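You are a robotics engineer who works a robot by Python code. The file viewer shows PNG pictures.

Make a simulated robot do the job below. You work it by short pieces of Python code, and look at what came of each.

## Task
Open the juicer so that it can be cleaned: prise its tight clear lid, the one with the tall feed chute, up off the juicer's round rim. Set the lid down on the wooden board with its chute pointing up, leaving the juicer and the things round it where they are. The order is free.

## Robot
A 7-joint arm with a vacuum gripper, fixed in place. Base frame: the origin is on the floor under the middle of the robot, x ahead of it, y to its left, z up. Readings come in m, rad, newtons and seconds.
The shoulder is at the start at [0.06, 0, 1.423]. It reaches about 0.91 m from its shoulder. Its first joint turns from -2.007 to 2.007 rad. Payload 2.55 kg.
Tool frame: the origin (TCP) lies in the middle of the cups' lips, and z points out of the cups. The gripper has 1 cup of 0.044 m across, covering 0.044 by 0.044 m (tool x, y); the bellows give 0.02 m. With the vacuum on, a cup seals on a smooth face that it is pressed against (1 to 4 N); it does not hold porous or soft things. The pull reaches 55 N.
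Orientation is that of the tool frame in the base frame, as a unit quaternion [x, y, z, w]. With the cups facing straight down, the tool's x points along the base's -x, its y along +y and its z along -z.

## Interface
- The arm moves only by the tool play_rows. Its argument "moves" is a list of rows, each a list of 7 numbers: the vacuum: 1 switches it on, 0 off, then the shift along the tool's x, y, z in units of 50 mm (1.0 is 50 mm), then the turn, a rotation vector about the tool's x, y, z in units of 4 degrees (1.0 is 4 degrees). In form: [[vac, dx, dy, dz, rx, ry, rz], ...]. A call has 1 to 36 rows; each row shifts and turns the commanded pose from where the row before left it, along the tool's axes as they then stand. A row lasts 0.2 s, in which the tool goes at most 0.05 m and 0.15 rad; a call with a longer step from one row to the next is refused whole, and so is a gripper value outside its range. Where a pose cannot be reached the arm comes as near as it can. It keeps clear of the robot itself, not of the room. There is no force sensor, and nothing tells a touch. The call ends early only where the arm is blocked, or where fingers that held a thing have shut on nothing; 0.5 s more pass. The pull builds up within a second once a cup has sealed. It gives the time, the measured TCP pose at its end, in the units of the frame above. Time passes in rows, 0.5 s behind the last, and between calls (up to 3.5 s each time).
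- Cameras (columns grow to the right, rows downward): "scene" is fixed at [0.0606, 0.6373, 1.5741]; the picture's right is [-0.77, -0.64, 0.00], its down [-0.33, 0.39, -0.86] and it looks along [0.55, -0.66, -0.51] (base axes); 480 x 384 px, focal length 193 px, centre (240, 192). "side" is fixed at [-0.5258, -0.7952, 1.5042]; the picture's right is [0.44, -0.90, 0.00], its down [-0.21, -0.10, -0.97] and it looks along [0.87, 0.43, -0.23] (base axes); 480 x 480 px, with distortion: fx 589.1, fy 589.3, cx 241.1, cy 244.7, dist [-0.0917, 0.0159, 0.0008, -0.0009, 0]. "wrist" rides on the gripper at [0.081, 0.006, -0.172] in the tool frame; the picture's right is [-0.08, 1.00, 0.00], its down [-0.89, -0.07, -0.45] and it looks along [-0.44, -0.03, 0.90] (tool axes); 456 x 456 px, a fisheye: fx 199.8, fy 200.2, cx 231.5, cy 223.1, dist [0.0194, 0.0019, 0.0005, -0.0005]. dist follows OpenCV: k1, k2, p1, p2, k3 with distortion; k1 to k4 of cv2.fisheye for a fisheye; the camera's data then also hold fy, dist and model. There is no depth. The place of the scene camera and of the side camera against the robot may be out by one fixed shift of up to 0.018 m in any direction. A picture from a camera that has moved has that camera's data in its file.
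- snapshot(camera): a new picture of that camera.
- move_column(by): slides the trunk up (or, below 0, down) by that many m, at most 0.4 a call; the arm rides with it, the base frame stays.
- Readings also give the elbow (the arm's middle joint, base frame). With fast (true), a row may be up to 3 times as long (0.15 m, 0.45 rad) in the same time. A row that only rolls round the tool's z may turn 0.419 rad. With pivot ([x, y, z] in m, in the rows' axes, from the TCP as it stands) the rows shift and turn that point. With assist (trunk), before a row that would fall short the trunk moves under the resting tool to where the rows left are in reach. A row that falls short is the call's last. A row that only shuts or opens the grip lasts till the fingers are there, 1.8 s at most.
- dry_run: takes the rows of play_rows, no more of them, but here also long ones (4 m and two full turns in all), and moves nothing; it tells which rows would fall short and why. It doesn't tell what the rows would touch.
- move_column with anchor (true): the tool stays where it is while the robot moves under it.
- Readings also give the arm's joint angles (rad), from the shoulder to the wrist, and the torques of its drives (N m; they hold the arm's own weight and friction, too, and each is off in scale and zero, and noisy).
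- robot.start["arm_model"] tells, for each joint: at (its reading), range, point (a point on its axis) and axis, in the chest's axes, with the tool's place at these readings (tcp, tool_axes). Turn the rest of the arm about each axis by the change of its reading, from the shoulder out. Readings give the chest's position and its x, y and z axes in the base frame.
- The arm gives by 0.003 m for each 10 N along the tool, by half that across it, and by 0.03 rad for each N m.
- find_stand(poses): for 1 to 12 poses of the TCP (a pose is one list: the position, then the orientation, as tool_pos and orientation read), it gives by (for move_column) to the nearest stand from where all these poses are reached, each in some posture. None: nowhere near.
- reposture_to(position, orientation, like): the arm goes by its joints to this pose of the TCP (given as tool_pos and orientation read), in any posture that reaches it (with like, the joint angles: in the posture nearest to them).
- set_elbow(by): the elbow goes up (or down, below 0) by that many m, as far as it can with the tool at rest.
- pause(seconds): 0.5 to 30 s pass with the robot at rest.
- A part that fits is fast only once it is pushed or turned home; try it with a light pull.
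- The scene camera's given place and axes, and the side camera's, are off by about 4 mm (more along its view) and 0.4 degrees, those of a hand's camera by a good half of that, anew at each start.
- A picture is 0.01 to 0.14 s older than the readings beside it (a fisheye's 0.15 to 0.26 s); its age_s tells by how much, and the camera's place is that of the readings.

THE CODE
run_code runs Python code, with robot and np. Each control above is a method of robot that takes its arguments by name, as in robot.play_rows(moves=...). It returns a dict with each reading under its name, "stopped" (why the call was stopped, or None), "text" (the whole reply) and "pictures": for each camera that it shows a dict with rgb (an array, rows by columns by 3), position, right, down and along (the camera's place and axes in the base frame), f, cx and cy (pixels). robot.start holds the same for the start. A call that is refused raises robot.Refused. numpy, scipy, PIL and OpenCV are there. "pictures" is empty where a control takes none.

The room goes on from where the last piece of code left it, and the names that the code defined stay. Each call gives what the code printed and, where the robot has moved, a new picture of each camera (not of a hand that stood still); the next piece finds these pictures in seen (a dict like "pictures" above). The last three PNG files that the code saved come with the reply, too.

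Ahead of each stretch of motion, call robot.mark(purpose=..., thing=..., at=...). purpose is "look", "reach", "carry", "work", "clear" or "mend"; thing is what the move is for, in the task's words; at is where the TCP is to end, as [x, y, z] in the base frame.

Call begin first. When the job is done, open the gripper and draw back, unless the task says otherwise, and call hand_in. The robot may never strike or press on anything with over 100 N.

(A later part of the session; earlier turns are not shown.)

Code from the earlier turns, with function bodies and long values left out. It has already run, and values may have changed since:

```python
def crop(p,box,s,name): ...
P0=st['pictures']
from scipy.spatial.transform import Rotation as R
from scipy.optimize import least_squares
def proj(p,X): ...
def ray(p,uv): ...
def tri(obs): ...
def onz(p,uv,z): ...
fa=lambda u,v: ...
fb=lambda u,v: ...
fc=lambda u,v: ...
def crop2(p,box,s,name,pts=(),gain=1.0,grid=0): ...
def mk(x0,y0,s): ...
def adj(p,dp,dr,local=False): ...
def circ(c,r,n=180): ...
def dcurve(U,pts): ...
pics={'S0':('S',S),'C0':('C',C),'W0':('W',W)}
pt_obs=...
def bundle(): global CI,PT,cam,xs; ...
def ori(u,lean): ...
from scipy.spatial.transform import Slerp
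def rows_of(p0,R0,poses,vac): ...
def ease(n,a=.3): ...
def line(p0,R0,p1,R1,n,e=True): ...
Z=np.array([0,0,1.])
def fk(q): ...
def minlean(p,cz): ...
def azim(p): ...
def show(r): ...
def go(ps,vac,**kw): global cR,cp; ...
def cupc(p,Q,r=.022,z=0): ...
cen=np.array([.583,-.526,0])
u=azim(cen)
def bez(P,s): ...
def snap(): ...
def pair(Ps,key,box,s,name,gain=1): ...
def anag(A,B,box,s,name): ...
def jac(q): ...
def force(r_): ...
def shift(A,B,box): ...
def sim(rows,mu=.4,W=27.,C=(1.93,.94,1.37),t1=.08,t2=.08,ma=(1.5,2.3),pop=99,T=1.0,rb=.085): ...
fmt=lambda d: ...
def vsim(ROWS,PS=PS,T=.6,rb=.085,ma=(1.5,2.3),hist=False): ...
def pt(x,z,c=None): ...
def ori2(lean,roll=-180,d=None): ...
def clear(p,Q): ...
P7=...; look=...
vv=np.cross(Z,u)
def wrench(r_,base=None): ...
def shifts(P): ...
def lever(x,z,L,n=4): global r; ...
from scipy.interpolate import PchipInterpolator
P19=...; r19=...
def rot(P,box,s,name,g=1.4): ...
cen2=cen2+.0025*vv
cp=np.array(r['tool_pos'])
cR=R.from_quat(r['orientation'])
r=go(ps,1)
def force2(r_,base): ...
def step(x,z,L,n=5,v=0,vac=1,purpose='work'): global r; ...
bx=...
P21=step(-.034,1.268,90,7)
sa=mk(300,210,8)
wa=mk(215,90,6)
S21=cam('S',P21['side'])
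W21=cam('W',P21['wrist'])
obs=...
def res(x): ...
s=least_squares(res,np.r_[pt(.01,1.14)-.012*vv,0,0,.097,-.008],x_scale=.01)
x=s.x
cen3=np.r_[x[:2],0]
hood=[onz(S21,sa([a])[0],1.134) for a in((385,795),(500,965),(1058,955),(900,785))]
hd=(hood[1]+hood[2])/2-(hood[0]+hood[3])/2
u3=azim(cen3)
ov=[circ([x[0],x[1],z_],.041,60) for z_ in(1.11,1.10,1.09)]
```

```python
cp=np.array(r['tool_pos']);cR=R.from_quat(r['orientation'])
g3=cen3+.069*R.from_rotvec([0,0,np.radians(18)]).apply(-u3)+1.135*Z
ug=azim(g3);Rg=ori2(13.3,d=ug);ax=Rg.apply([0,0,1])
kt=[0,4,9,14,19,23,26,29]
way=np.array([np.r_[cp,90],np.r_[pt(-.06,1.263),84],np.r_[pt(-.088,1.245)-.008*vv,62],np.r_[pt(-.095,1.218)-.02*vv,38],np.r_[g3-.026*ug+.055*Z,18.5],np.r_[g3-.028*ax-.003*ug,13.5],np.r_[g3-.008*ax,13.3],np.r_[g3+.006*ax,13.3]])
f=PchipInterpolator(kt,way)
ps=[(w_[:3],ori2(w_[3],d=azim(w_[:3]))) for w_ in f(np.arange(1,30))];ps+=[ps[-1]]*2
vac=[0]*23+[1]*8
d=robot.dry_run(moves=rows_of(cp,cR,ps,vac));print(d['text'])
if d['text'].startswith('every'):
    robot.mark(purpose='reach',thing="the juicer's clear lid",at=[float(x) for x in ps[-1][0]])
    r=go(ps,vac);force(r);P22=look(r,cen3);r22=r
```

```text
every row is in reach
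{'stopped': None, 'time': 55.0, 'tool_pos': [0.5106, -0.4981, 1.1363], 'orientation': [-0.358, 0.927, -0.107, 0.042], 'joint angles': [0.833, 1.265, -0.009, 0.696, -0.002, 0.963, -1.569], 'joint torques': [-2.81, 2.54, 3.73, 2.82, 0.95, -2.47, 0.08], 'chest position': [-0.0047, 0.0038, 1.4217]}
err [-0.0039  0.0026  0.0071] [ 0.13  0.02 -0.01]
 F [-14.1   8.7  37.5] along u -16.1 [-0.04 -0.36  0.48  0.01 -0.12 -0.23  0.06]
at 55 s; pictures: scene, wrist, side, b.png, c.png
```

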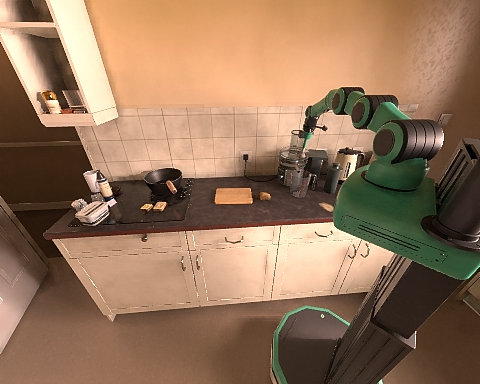

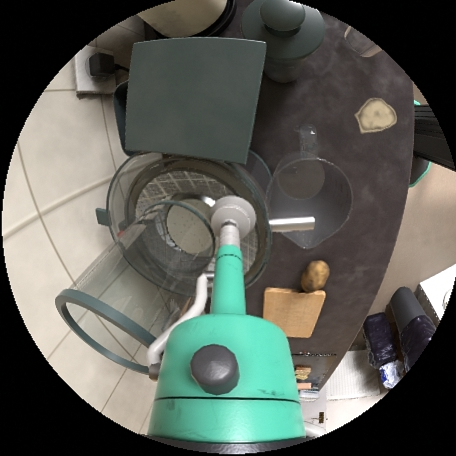

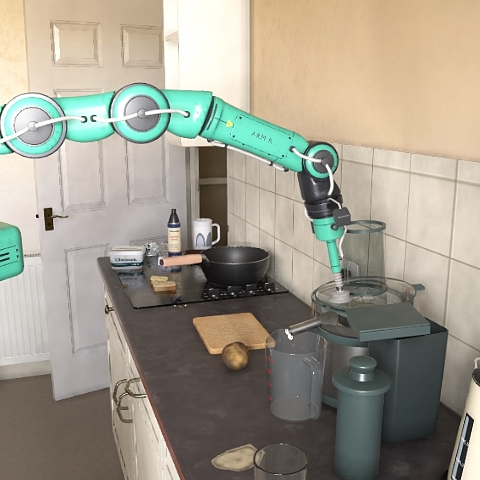

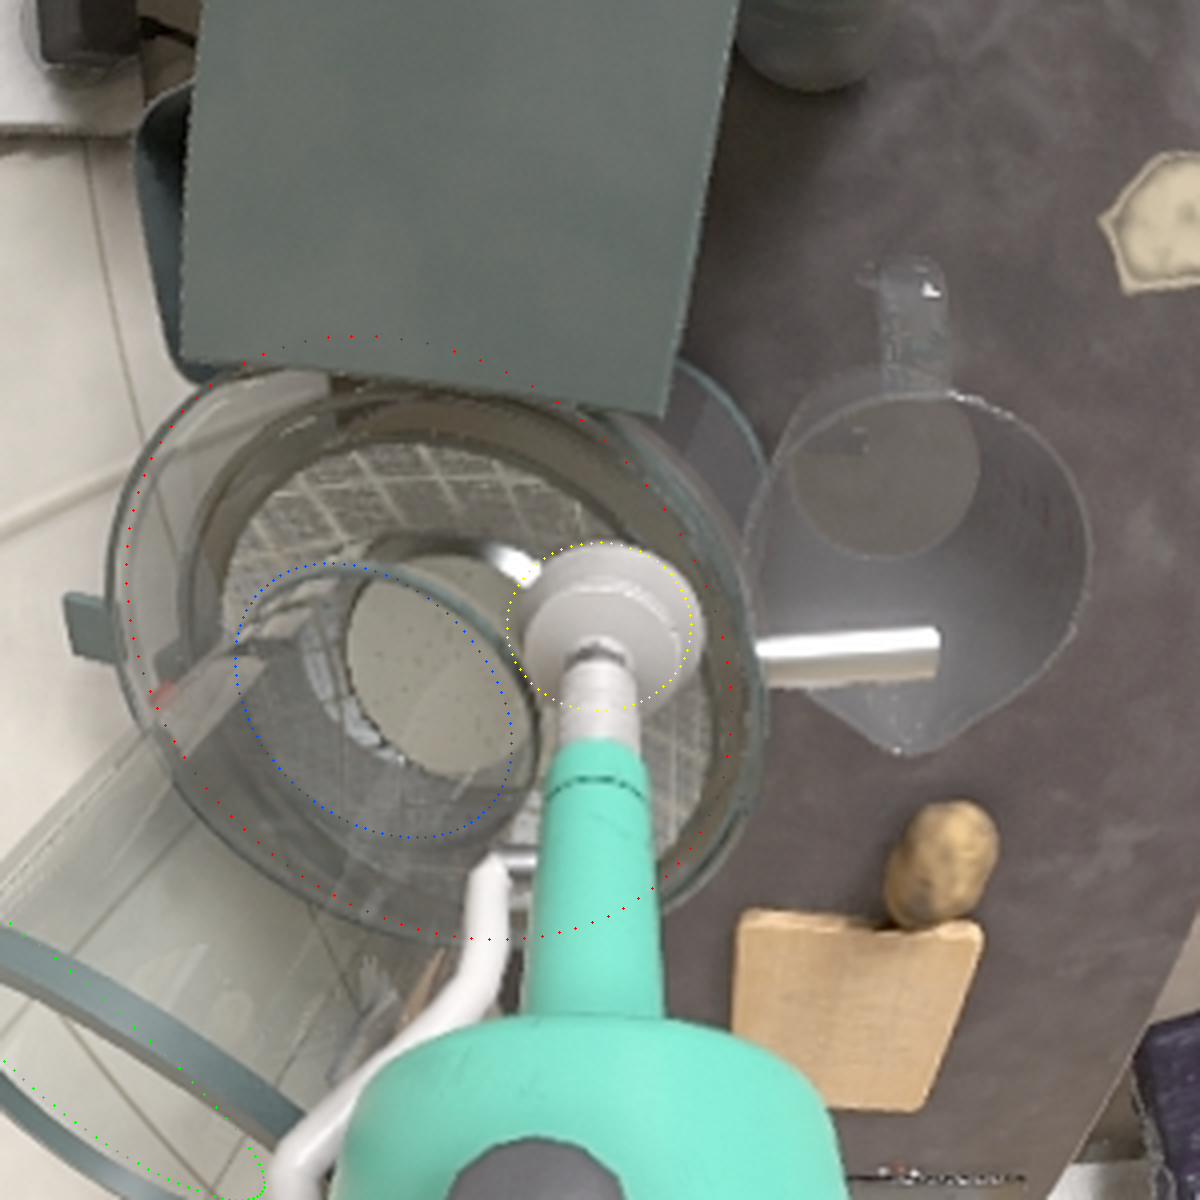

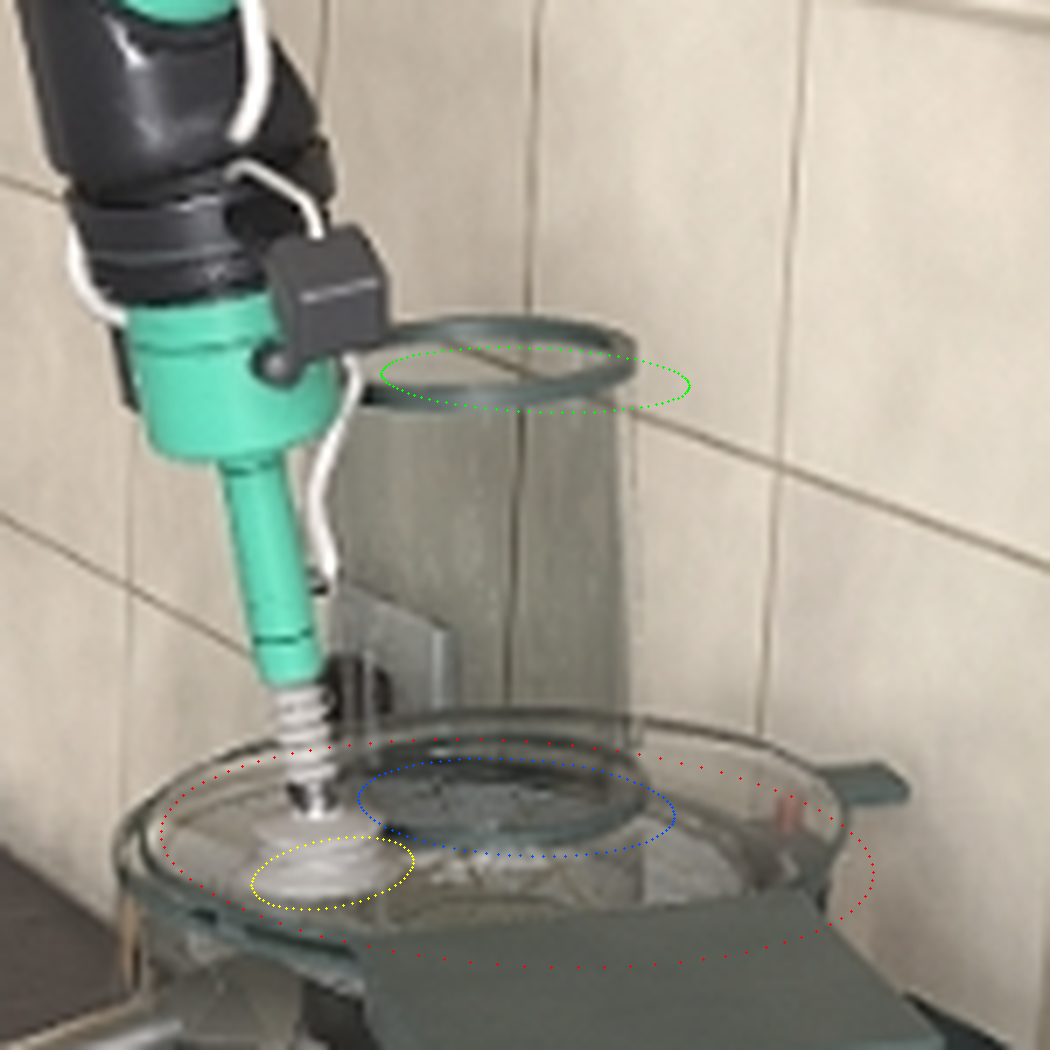

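```python
p0=cp.copy();top=g3+.085*Z-.03*ug
ps=[]
for s in ease(11,.35):
    ps.append((bez([p0,p0+.045*Z-.003*ug,top],s),ori2(13.3+.7*min(1,2*s),d=ug)))
d=robot.dry_run(moves=rows_of(cp,cR,ps,1));print(d['text'])
if d['text'].startswith('every'):
    robot.mark(purpose='carry',thing="the juicer's clear lid",at=[.695,-.135,.95])
    r=go(ps,1);force(r);r23=r;P23=snap()
    crop2(P23['side'],(280,150,460,350),6,'a.png',gain=1.1)
    crop2(P23['wrist'],(40,20,340,390),3,'b.png',gain=1.5)
```

```text
every row is in reach
{'stopped': None, 'time': 58.4, 'tool_pos': [0.4946, -0.4795, 1.2202], 'orientation': [-0.358, 0.925, -0.116, 0.047], 'joint angles': [0.836, 0.944, 0.054, 0.96, 0.007, 0.937, -1.578], 'joint torques': [-1.39, -1.7, 0.74, 0.96, 0.71, -1.77, 0.06], 'chest position': [-0.0031, 0.0026, 1.421]}
err [ 0.0012 -0.002   0.0002] [-0.13 -0.42  0.09]
 F [-10.4   7.5  29.1] along u -12.7 [ 0.04 -0.22  0.37 -0.11  0.11 -0.09  0.04]
at 58 s; pictures: scene, wrist, side, a.png, b.png
```

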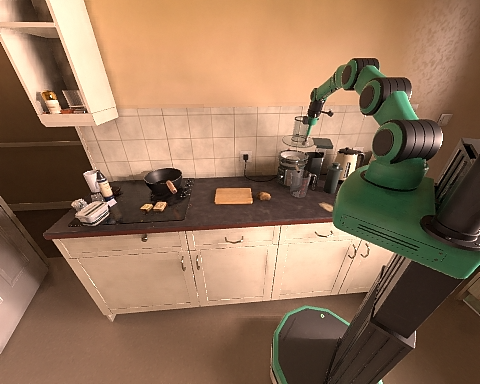

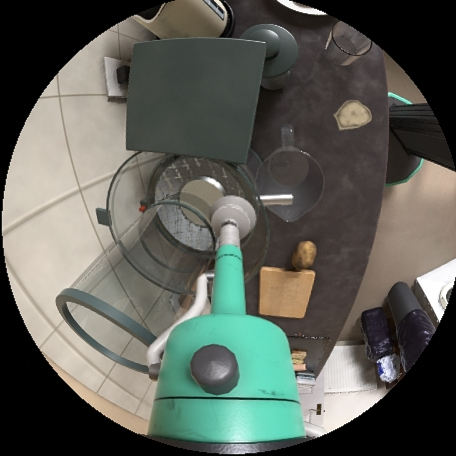

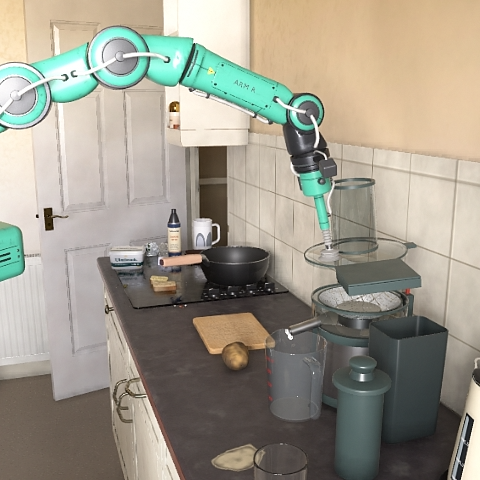

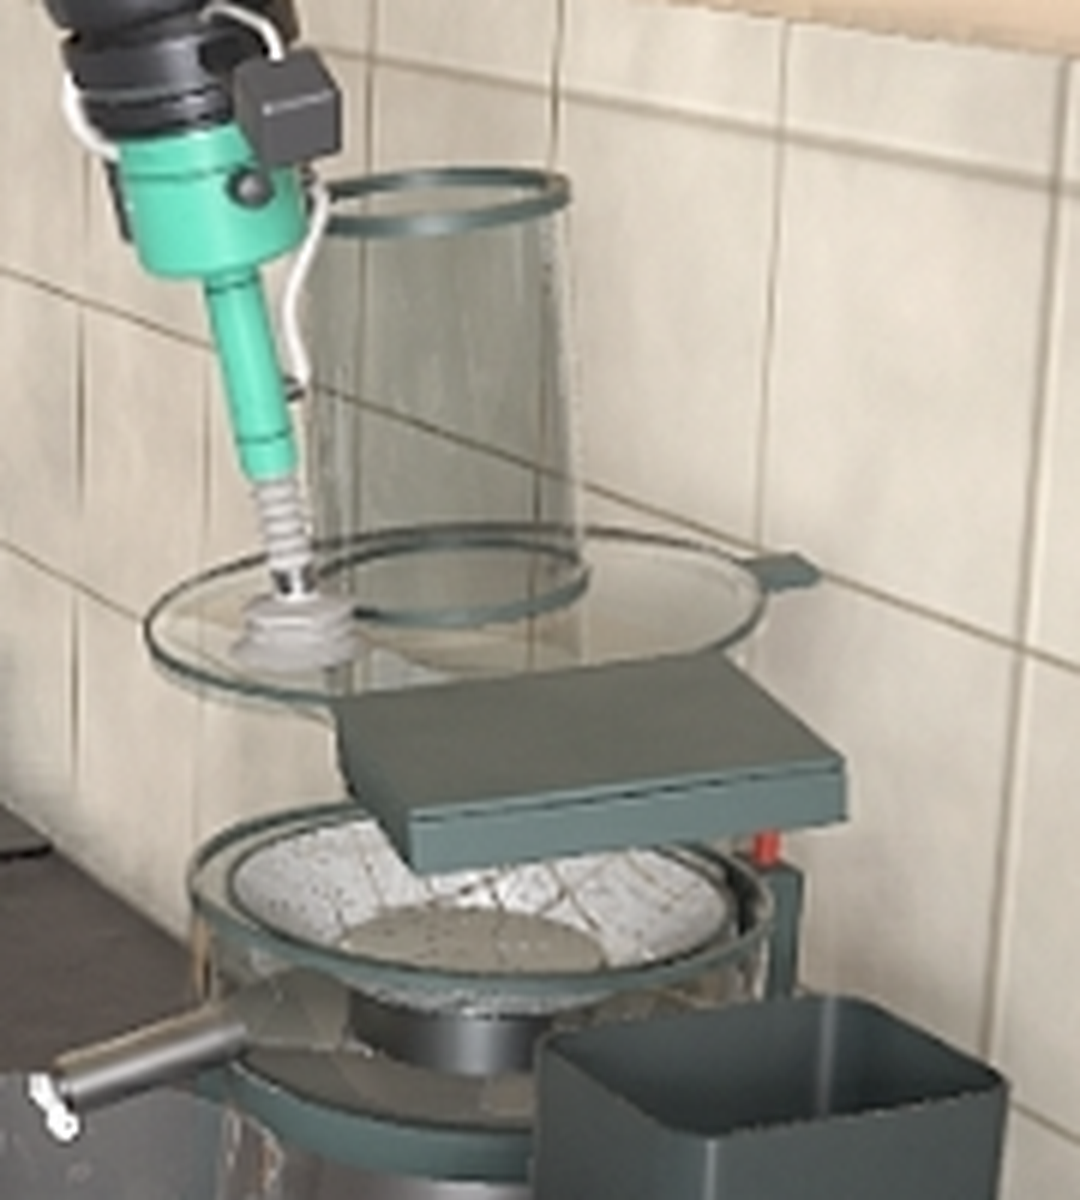

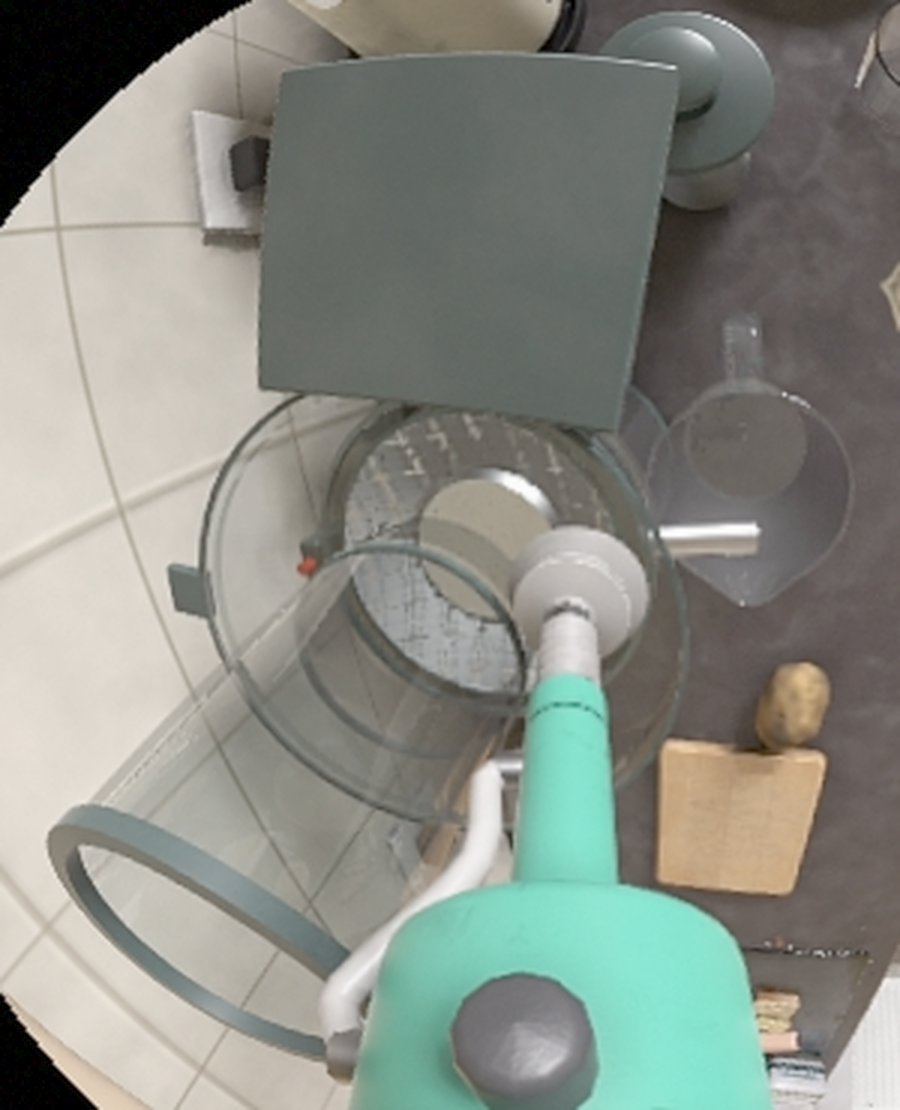

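```python
sa=mk(280,150,6);wa=mk(40,20,3);S23=cam('S',P23['side']);W23=cam('W',P23['wrist'])
obs=[(S23,.0416,.1228,sa([(335,190),(420,178),(520,177),(562,195),(510,216),(420,227),(340,227)])),
(W23,.0416,.1228,wa([(65,835),(110,825),(220,885),(330,970),(300,1040),(200,1000),(100,915)])),
(S23,.0438,0,sa([(320,580),(400,548),(520,542),(582,575),(530,606),(440,619),(370,614)])),
(W23,.0438,0,wa([(380,548),(450,568),(505,620),(522,670),(320,572)])),
(S23,.0972,-.0099,sa([(148,632),(180,590),(260,556),(450,527),(620,530),(720,552),(763,595),(735,640),(180,672),(300,700)])),
(W23,.0972,-.0099,wa([(290,403),(230,460),(203,550),(225,660),(300,755),(400,812),(640,765),(682,670),(680,590),(640,490)]))]
def res(x):
    Q=R.from_rotvec([x[3],x[4],0])
    return np.concatenate([dcurve(proj(c,x[:3]+Q.apply(circ([0,0,zz],rr))),pts) for c,rr,zz,pts in obs])
s=least_squares(res,np.r_[cen3-.03*u+1.235*Z,0,0],x_scale=.01);x=s.x;print(x.round(4),np.degrees(x[3:]),np.abs(s.fun).max())
tp=np.array(r23['tool_pos']);TR=R.from_quat(r23['orientation']);QL=R.from_rotvec([x[3],x[4],0])
hood=[tri([(S23,sa([a])[0]),(W23,wa([b])[0])])[0] for a,b in(((335,705),(615,430)),((412,812),(676,65)),((845,757),(283,70)),((720,648),(258,387)))]
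hoodL=QL.inv().apply(np.array(hood)-x[:3]);print(hoodL.round(3))
tcpL=QL.inv().apply(tp-x[:3]);RL=QL.inv()*TR;print('tcp in lid',tcpL.round(4),'axis',RL.apply(Z).round(3),np.degrees(np.arccos(-RL.apply(Z)[2])))
W7=cam('W',P7['wrist']);w7=mk(80,60,4)
B={}
for k,a,b in(('b1',(1137,828),(830,757)),('b2',(928,783),(660,745)),('b3',(873,976),(655,888)),('b4',(1041,1027),(795,898))):
    B[k],e=tri([(cam(*pics[n]),uv) for n,uv in pt_obs[k]]+[(W7,w7([a])[0]),(W23,wa([b])[0])]);print(k,B[k].round(4),np.abs(e).max())
pot,e=tri([(cam(*pics[n]),uv) for n,uv in pt_obs['pot']]+[(W7,w7([(1109,753)])[0]),(W23,wa([(793,706)])[0])]);print(pot.round(3))
bc=np.mean(list(B.values()),0);print(bc)
for yaw in(30,40,50,60):
    Y=R.from_rotvec([0,0,np.radians(yaw)]);hd=Y.apply(hoodL.mean(0));hd[2]=0;hd/=np.linalg.norm(hd)
    c=bc-.02*hd+.032*Z;t=c+Y.apply(tcpL);H=c+Y.apply(hoodL)
    print(yaw,t.round(3),'min lean',minlean(t,1.421)[0],minlean(t,1.35)[0],'hood-potato',np.hypot(*(np.linspace(H[0],H[1],9)-pot)[:,:2].T).min().round(3),'lean dir',np.degrees(np.arctan2(*(Y*RL).apply(Z)[1::-1])).round(),np.degrees(np.arctan2(*azim(t)[1::-1])).round())
```

```text
[ 0.5511 -0.5084  1.232  -0.0864 -0.0653] [-4.95195292 -3.73862307] 3.1590101629790523
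[[-0.107  0.007 -0.007]
 [-0.199 -0.044 -0.004]
 [-0.142 -0.146 -0.005]
 [-0.05  -0.095 -0.005]]
tcp in lid [-0.0571  0.0297 -0.0056] axis [ 0.106 -0.096 -0.99 ] 8.24140211278412
b1 [ 0.6214 -0.1482  0.9186] 2.4
b2 [ 0.7343 -0.2749  0.9192] 2.2
b3 [ 0.9112 -0.1199  0.9174] 1.6
b4 [0.7955 0.0062 0.9194] 0.9
[ 0.6   -0.228  0.93 ]
[ 0.76557507 -0.13420216  0.91866751]
30 [ 0.712 -0.12   0.945] min lean 13.3 9.7 hood-potato 0.036 lean dir -12.0 -10.0
40 [ 0.71  -0.129  0.945] min lean 13.4 9.7 hood-potato 0.063 lean dir -2.0 -11.0
50 [ 0.71  -0.139  0.945] min lean 13.8 10.1 hood-potato 0.087 lean dir 8.0 -12.0
60 [ 0.712 -0.149  0.945] min lean 14.7 10.7 hood-potato 0.106 lean dir 18.0 -13.0
at 58 s; pictures: none, as the robot has not moved
```

```python
lg=(B['b3']+B['b4']-B['b1']-B['b2']);lg[2]=0;lg/=np.linalg.norm(lg);fr=np.cross(Z,lg)
Y=R.from_rotvec([0,0,np.radians(37)]);cL=bc+.026*lg+.014*fr+.032*Z
tP=cL+Y.apply(tcpL);RP=Y*RL;ub=azim(tP)
RP=R.from_rotvec(np.cross(ub,Z)*np.radians(1.0))*RP
print(tP.round(4),np.degrees(np.arccos(-RP.apply(Z)[2])),minlean(tP+.075*Z,1.421),minlean(tP,1.39))
hov=tP+.075*Z
cp=tp.copy();cR=TR;p0=cp.copy();sl=Slerp([0,1],R.concatenate([cR,RP]))
ps=[(bez([p0,[.56,-.30,1.235],[.63,-.15,1.22],hov-.012*ub+.07*Z,hov],s),sl(min(1,s*1.15))) for s in ease(26,.3)]
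lidpts=np.vstack([circ([0,0,-.032],.042,16),circ([0,0,-.013],.1,24)]+[np.linspace(hoodL[i],hoodL[i+1],6)-.02*Z for i in range(3)])
def gap(X,c,rad,top): return np.hypot(np.maximum(np.hypot(*(X[:,:2]-c[:2]).T)-rad,0),np.maximum(X[:,2]-top,0)).min()
G=[]
for p,Q in ps+[(tP,RP)]:
    X=p+(Q*RL.inv()).apply(lidpts-tcpL)
    G.append([gap(X,cen2,.115,1.145),gap(X,np.array([.464,-.422]),.08,1.06),gap(X,pot,.04,.96),.142-((X-cen)@u).max()])
G=np.array(G);print(G.min(0).round(3))
d=robot.dry_run(moves=rows_of(cp,cR,ps,1));print(d['text'])
print(robot.dry_run(moves=rows_of(cp,cR,ps+line(hov,RP,tP-.004*Z,RP,8),1))['text'])
if d['text'].startswith('every') and G.min()>.01:
    robot.mark(purpose='carry',thing="the juicer's clear lid",at=[float(x) for x in tP])
    r=go(ps,1);force(r);r24=r;P24=snap()
    def lidnow(r_): return np.array(r_['tool_pos'])+(R.from_quat(r_['orientation'])*RL.inv()).apply(lidpts-tcpL)
    X=lidnow(r);Xd=X.copy();Xd[:,2]=.919
    crop2(cam('S',P24['side']),(160,200,320,390),6,'a.png',[X,Xd],gain=1.1)
    crop2(cam('W',P24['wrist']),(40,20,360,390),3,'b.png',[X,Xd],gain=1.5)
```

```text
[ 0.7124 -0.1171  0.9451] 9.23807666536936 (np.float64(9.7), array([ 0.18,  1.66, -0.22,  0.57, -0.  ,  0.96, -0.  ])) (np.float64(11.2), array([ 0.18,  1.83, -0.23,  0.38, -0.  ,  0.96, -0.  ]))
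[0.024 0.105 0.014 0.077]
would fall short: row 23 (row 23: joint 6 at its end (1 is at the shoulder); short by 0.006 m and 0.0 rad; no clear posture reaches the last pose from here; it does with the tool turned by [-0.052, -0.262, 0.0] rad about the base axes; with assist the robot looks for a place from which the rows are in reach)
would fall short: row 23, 29, 31, 34 (row 23: joint 6 at its end (1 is at the shoulder); short by 0.006 m and 0.0 rad; no clear posture reaches the last pose from here; it does with the tool turned by [-0.105, -0.506, 0.0] rad about the base axes; with assist the robot looks for a place from which the rows are in reach)
at 58 s; pictures: scene, wrist, side
```

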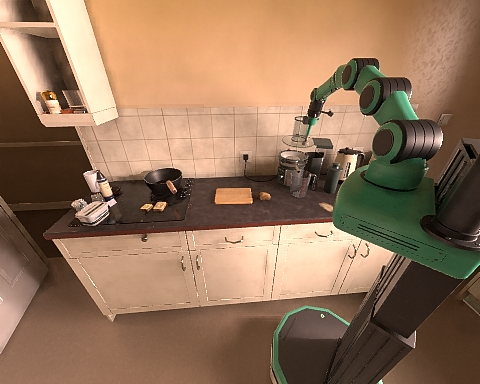

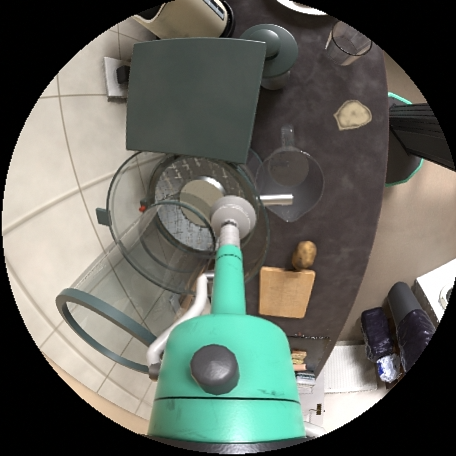

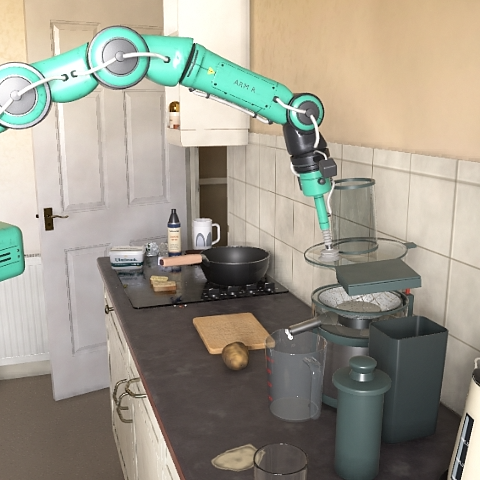

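```python
Y=R.from_rotvec([0,0,np.radians(41)]);cL=bc+.022*lg+.013*fr+.032*Z
tP=cL+Y.apply(tcpL);ub=azim(tP);RP=R.from_rotvec(np.cross(ub,Z)*np.radians(2.0))*Y*RL
hov=tP+.075*Z
print(tP.round(4),np.degrees(np.arccos(-RP.apply(Z)[2])),minlean(hov,1.421))
sl=Slerp([0,1],R.concatenate([cR,RP]))
ps=[(bez([p0,[.55,-.30,1.245],[.63,-.15,1.22],hov-.014*ub+.07*Z,hov],s),sl(min(1,s*1.1))) for s in ease(26,.3)]
G=[]
for p,Q in ps+[(tP,RP)]:
    X=p+(Q*RL.inv()).apply(lidpts-tcpL)
    G.append([gap(X,cen2,.115,1.145),gap(X,np.array([.464,-.422]),.08,1.06),gap(X,pot,.04,.96),.142-((X-cen)@u).max()])
G=np.array(G);print(G.min(0).round(3))
d=robot.dry_run(moves=rows_of(cp,cR,ps,1));print(d['text'])
def lidnow(r_): return np.array(r_['tool_pos'])+(R.from_quat(r_['orientation'])*RL.inv()).apply(lidpts-tcpL)
def look2(r_):
    P=snap();X=lidnow(r_);Xd=X.copy();Xd[:,2]=.919;print('chute foot z',X[:17,2].min().round(4),X[:17,2].max().round(4),'hood',X[42:,2].min().round(4))
    crop2(cam('S',P['side']),(160,200,320,390),6,'a.png',[X,Xd],gain=1.1)
    crop2(cam('W',P['wrist']),(40,20,360,390),3,'b.png',[X,Xd],gain=1.5);return P
if d['text'].startswith('every') and G.min()>.01:
    robot.mark(purpose='carry',thing="the juicer's clear lid",at=[float(x) for x in tP])
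    r=go(ps,1);force(r);r24=r;P24=look2(r)
```

```text
[ 0.7109 -0.1249  0.9451] 10.218650873641856 (np.float64(9.7), array([ 0.19,  1.66, -0.22,  0.57, -0.  ,  0.96, -0.  ]))
[0.027 0.104 0.025 0.077]
every row is in reach
{'stopped': None, 'time': 64.1, 'tool_pos': [0.7112, -0.1261, 1.0215], 'orientation': [-0.661, 0.745, -0.062, 0.064], 'joint angles': [0.204, 1.604, -0.063, 0.452, 0.035, 0.976, -1.672], 'joint torques': [-2.53, -3.97, 0.26, 1.58, 0.8, -1.52, 0.1], 'chest position': [-0.003, 0.0014, 1.4209]}
err [ 0.0003 -0.0012  0.0014] [ 0.12 -0.01 -0.08]
 F [-8.  -2.8 26.5] along u -3.6 [-0.02 -0.79  0.85  0.34 -0.05 -0.54  0.08]
chute foot z 0.9957 0.9986 hood 0.9994
at 64 s; pictures: scene, wrist, side, a.png, b.png
```

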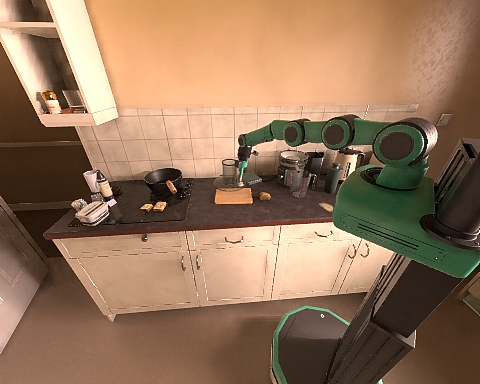

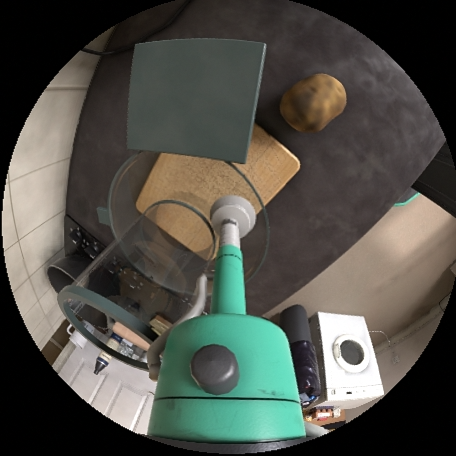

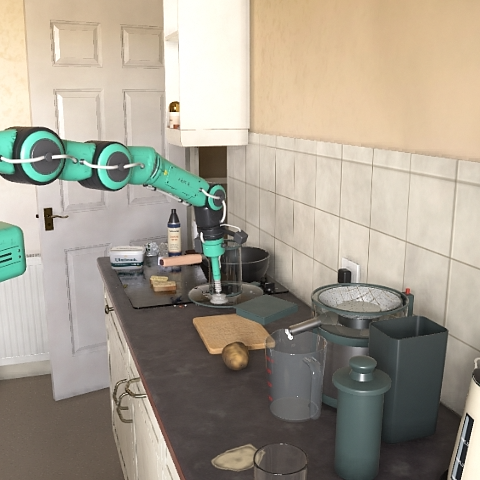

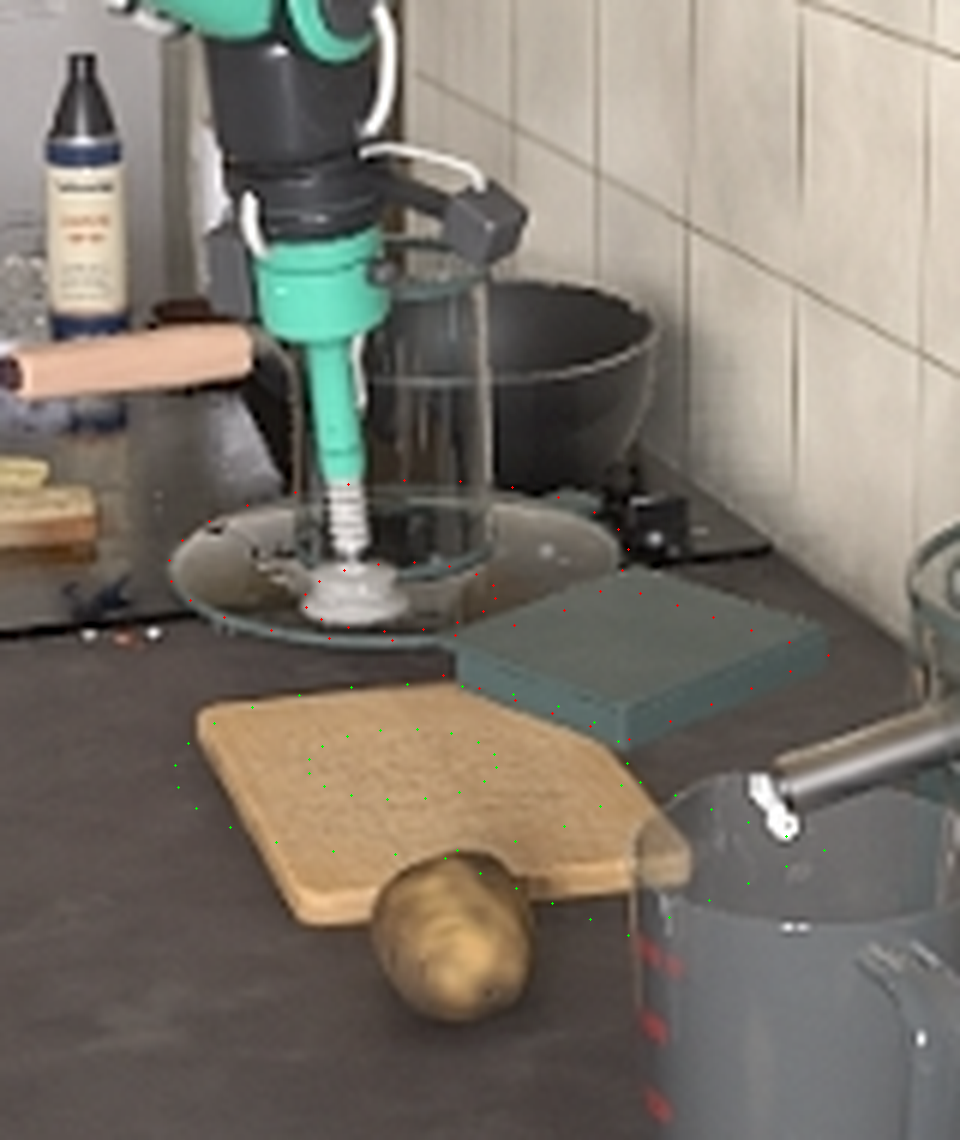

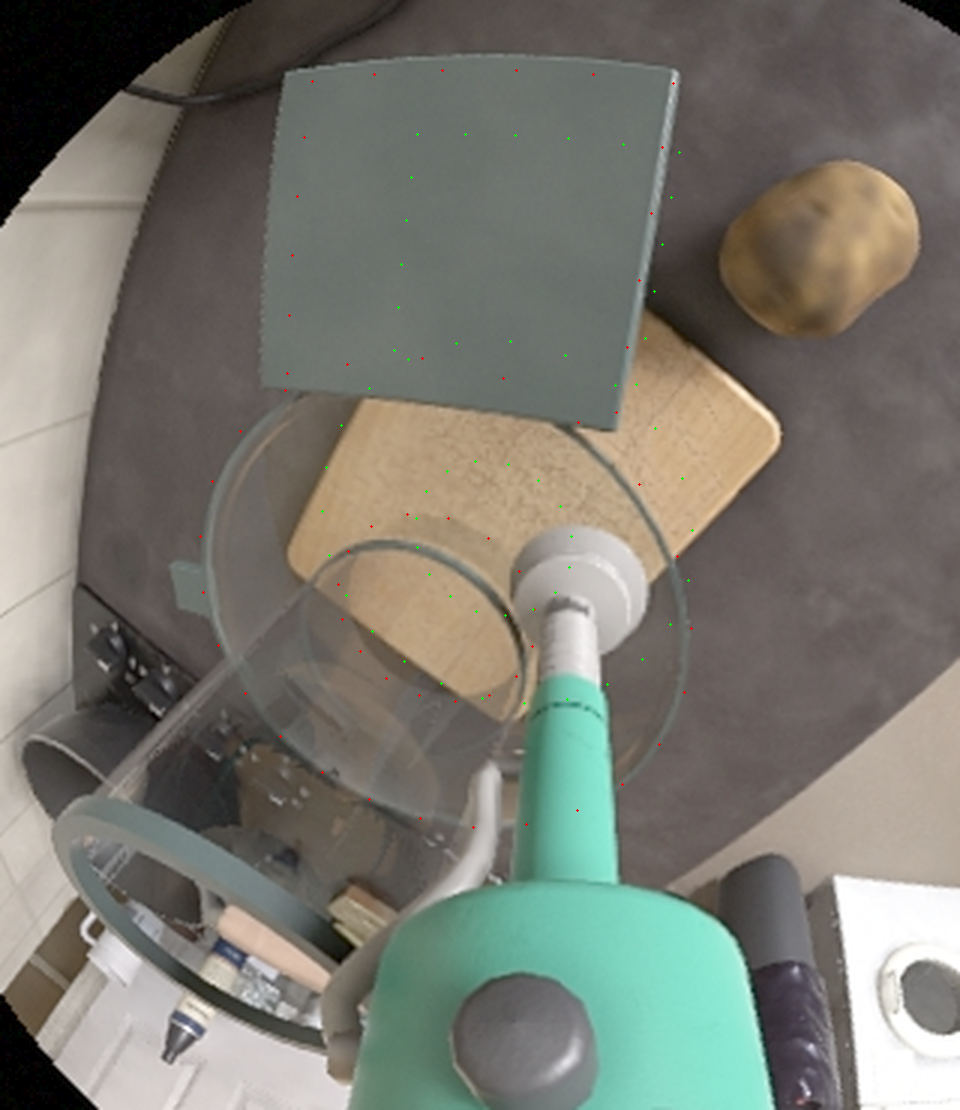

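```python
robot.mark(purpose='carry',thing="the juicer's clear lid",at=[float(x) for x in tP])
r=robot.move_column(by=-.080);cp=cp-.080*Z;show(r);force(r);r25=r;P25=look2(r)
pair([P24,P25],'wrist',(45,30,285,380),2,'c.png',1.4)
```

```text
{'stopped': None, 'time': 65.6, 'tool_pos': [0.7128, -0.1267, 0.9479], 'orientation': [-0.661, 0.745, -0.064, 0.07], 'joint angles': [0.206, 1.606, -0.094, 0.476, 0.04, 0.97, -1.677], 'joint torques': [-2.45, 2.18, 4.19, 3.64, 0.62, -1.79, 0.07], 'chest position': [-0.0044, 0.0004, 1.3435]}
err [ 0.0019 -0.0018  0.0078] [ 0.4  -0.68 -0.05]
 F [-12.4  -1.8  37.7] along u -7.5 [-0.04 -0.49  0.66 -0.01 -0.11 -0.24  0.05]
chute foot z 0.9225 0.9263 hood 0.9253
at 66 s; pictures: scene, wrist, side, a.png, b.png, c.png
```

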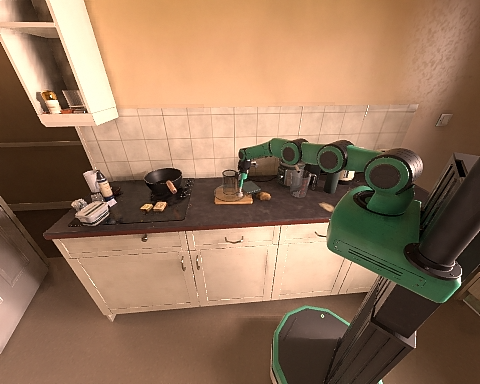

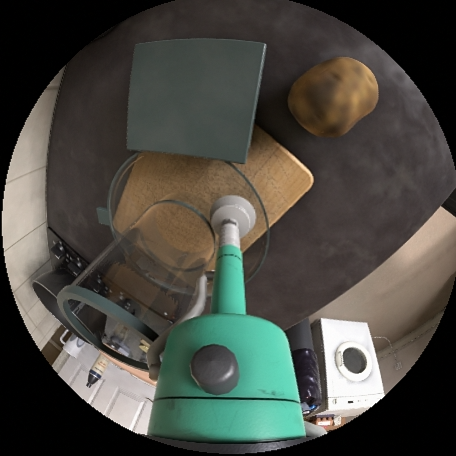

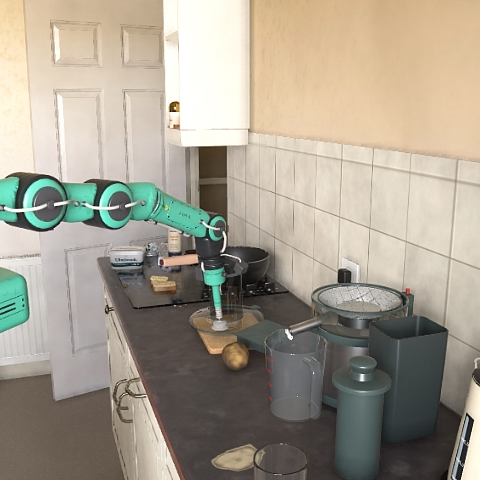

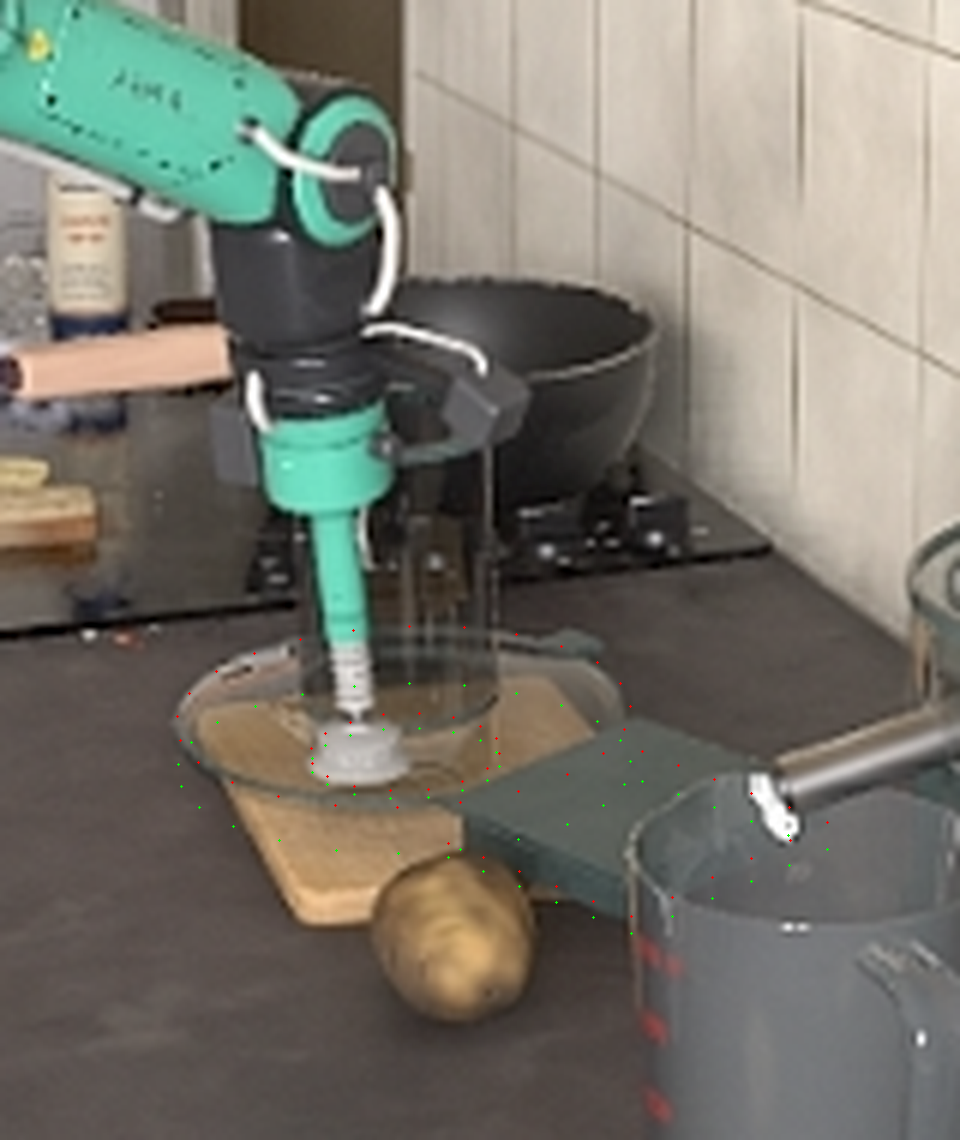

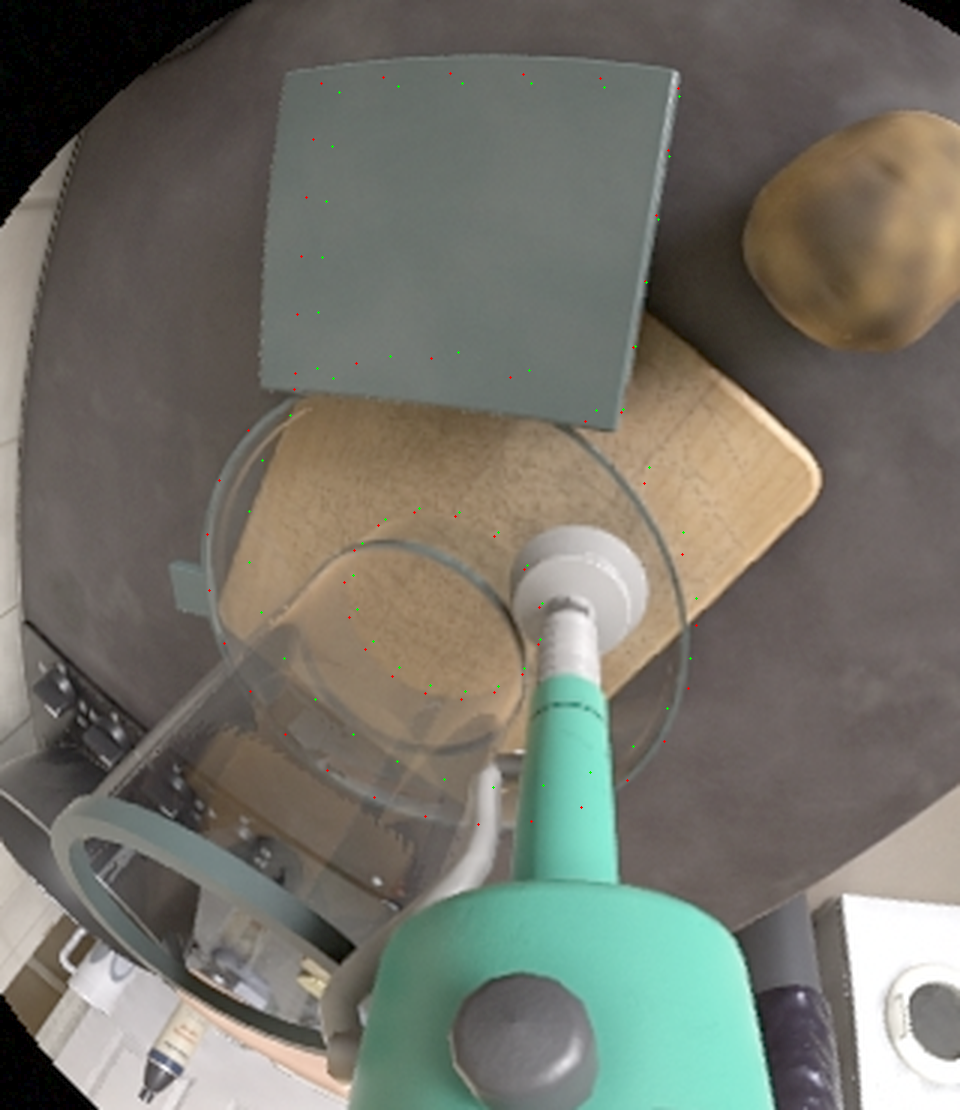

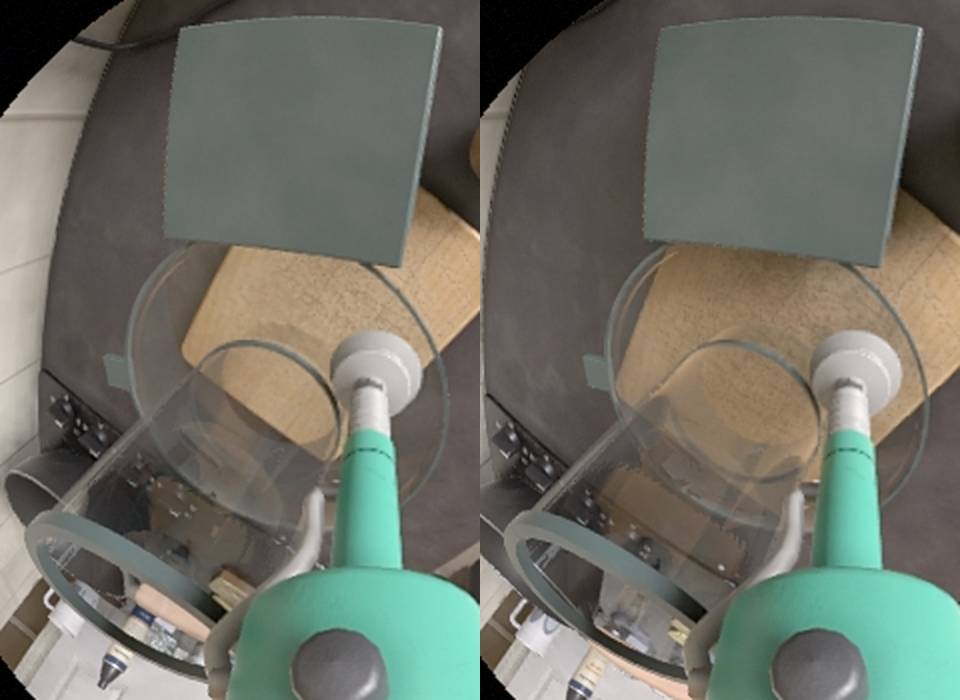

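```python
p1=cp+.005*Z
end=p1+.20*Z-.13*ub
ps=[(p1,cR)]*5+[(bez([p1,p1+.06*Z-.015*ub,end],s),cR) for s in ease(13,.35)]
vac=[1]+[0]*17
d=robot.dry_run(moves=rows_of(cp,cR,ps,vac));print(d['text'])
if d['text'].startswith('every'):
    robot.mark(purpose='clear',thing="the juicer's clear lid",at=[float(x) for x in end])
    r=go(ps,vac);force(r);P26=snap()
    crop2(P26['side'],(170,240,470,460),4,'a.png',gain=1.15)
    crop2(P26['wrist'],(40,20,360,340),4,'b.png',gain=1.4)
    anag(P0['side'],P26['side'],(90,200,480,480),3,'c.png')
```

```text
every row is in reach
{'stopped': None, 'time': 69.8, 'tool_pos': [0.5857, -0.102, 1.1441], 'orientation': [-0.661, 0.745, -0.061, 0.064], 'joint angles': [0.209, 0.534, 0.195, 1.47, 0.047, 0.768, -1.691], 'joint torques': [-0.03, -13.28, -10.64, -5.68, -0.01, -0.12, 0.07], 'chest position': [0.0014, 0.0018, 1.3424]}
err [ 0.0024 -0.0015 -0.001 ] [ 0.2   0.06 -0.08]
 F [-6.1  0.6  8.5] along u -4.7 [-0.03  1.26 -1.31 -0.45 -0.15  1.41  0.05]
at 70 s; pictures: scene, wrist, side, a.png, b.png, c.png
```

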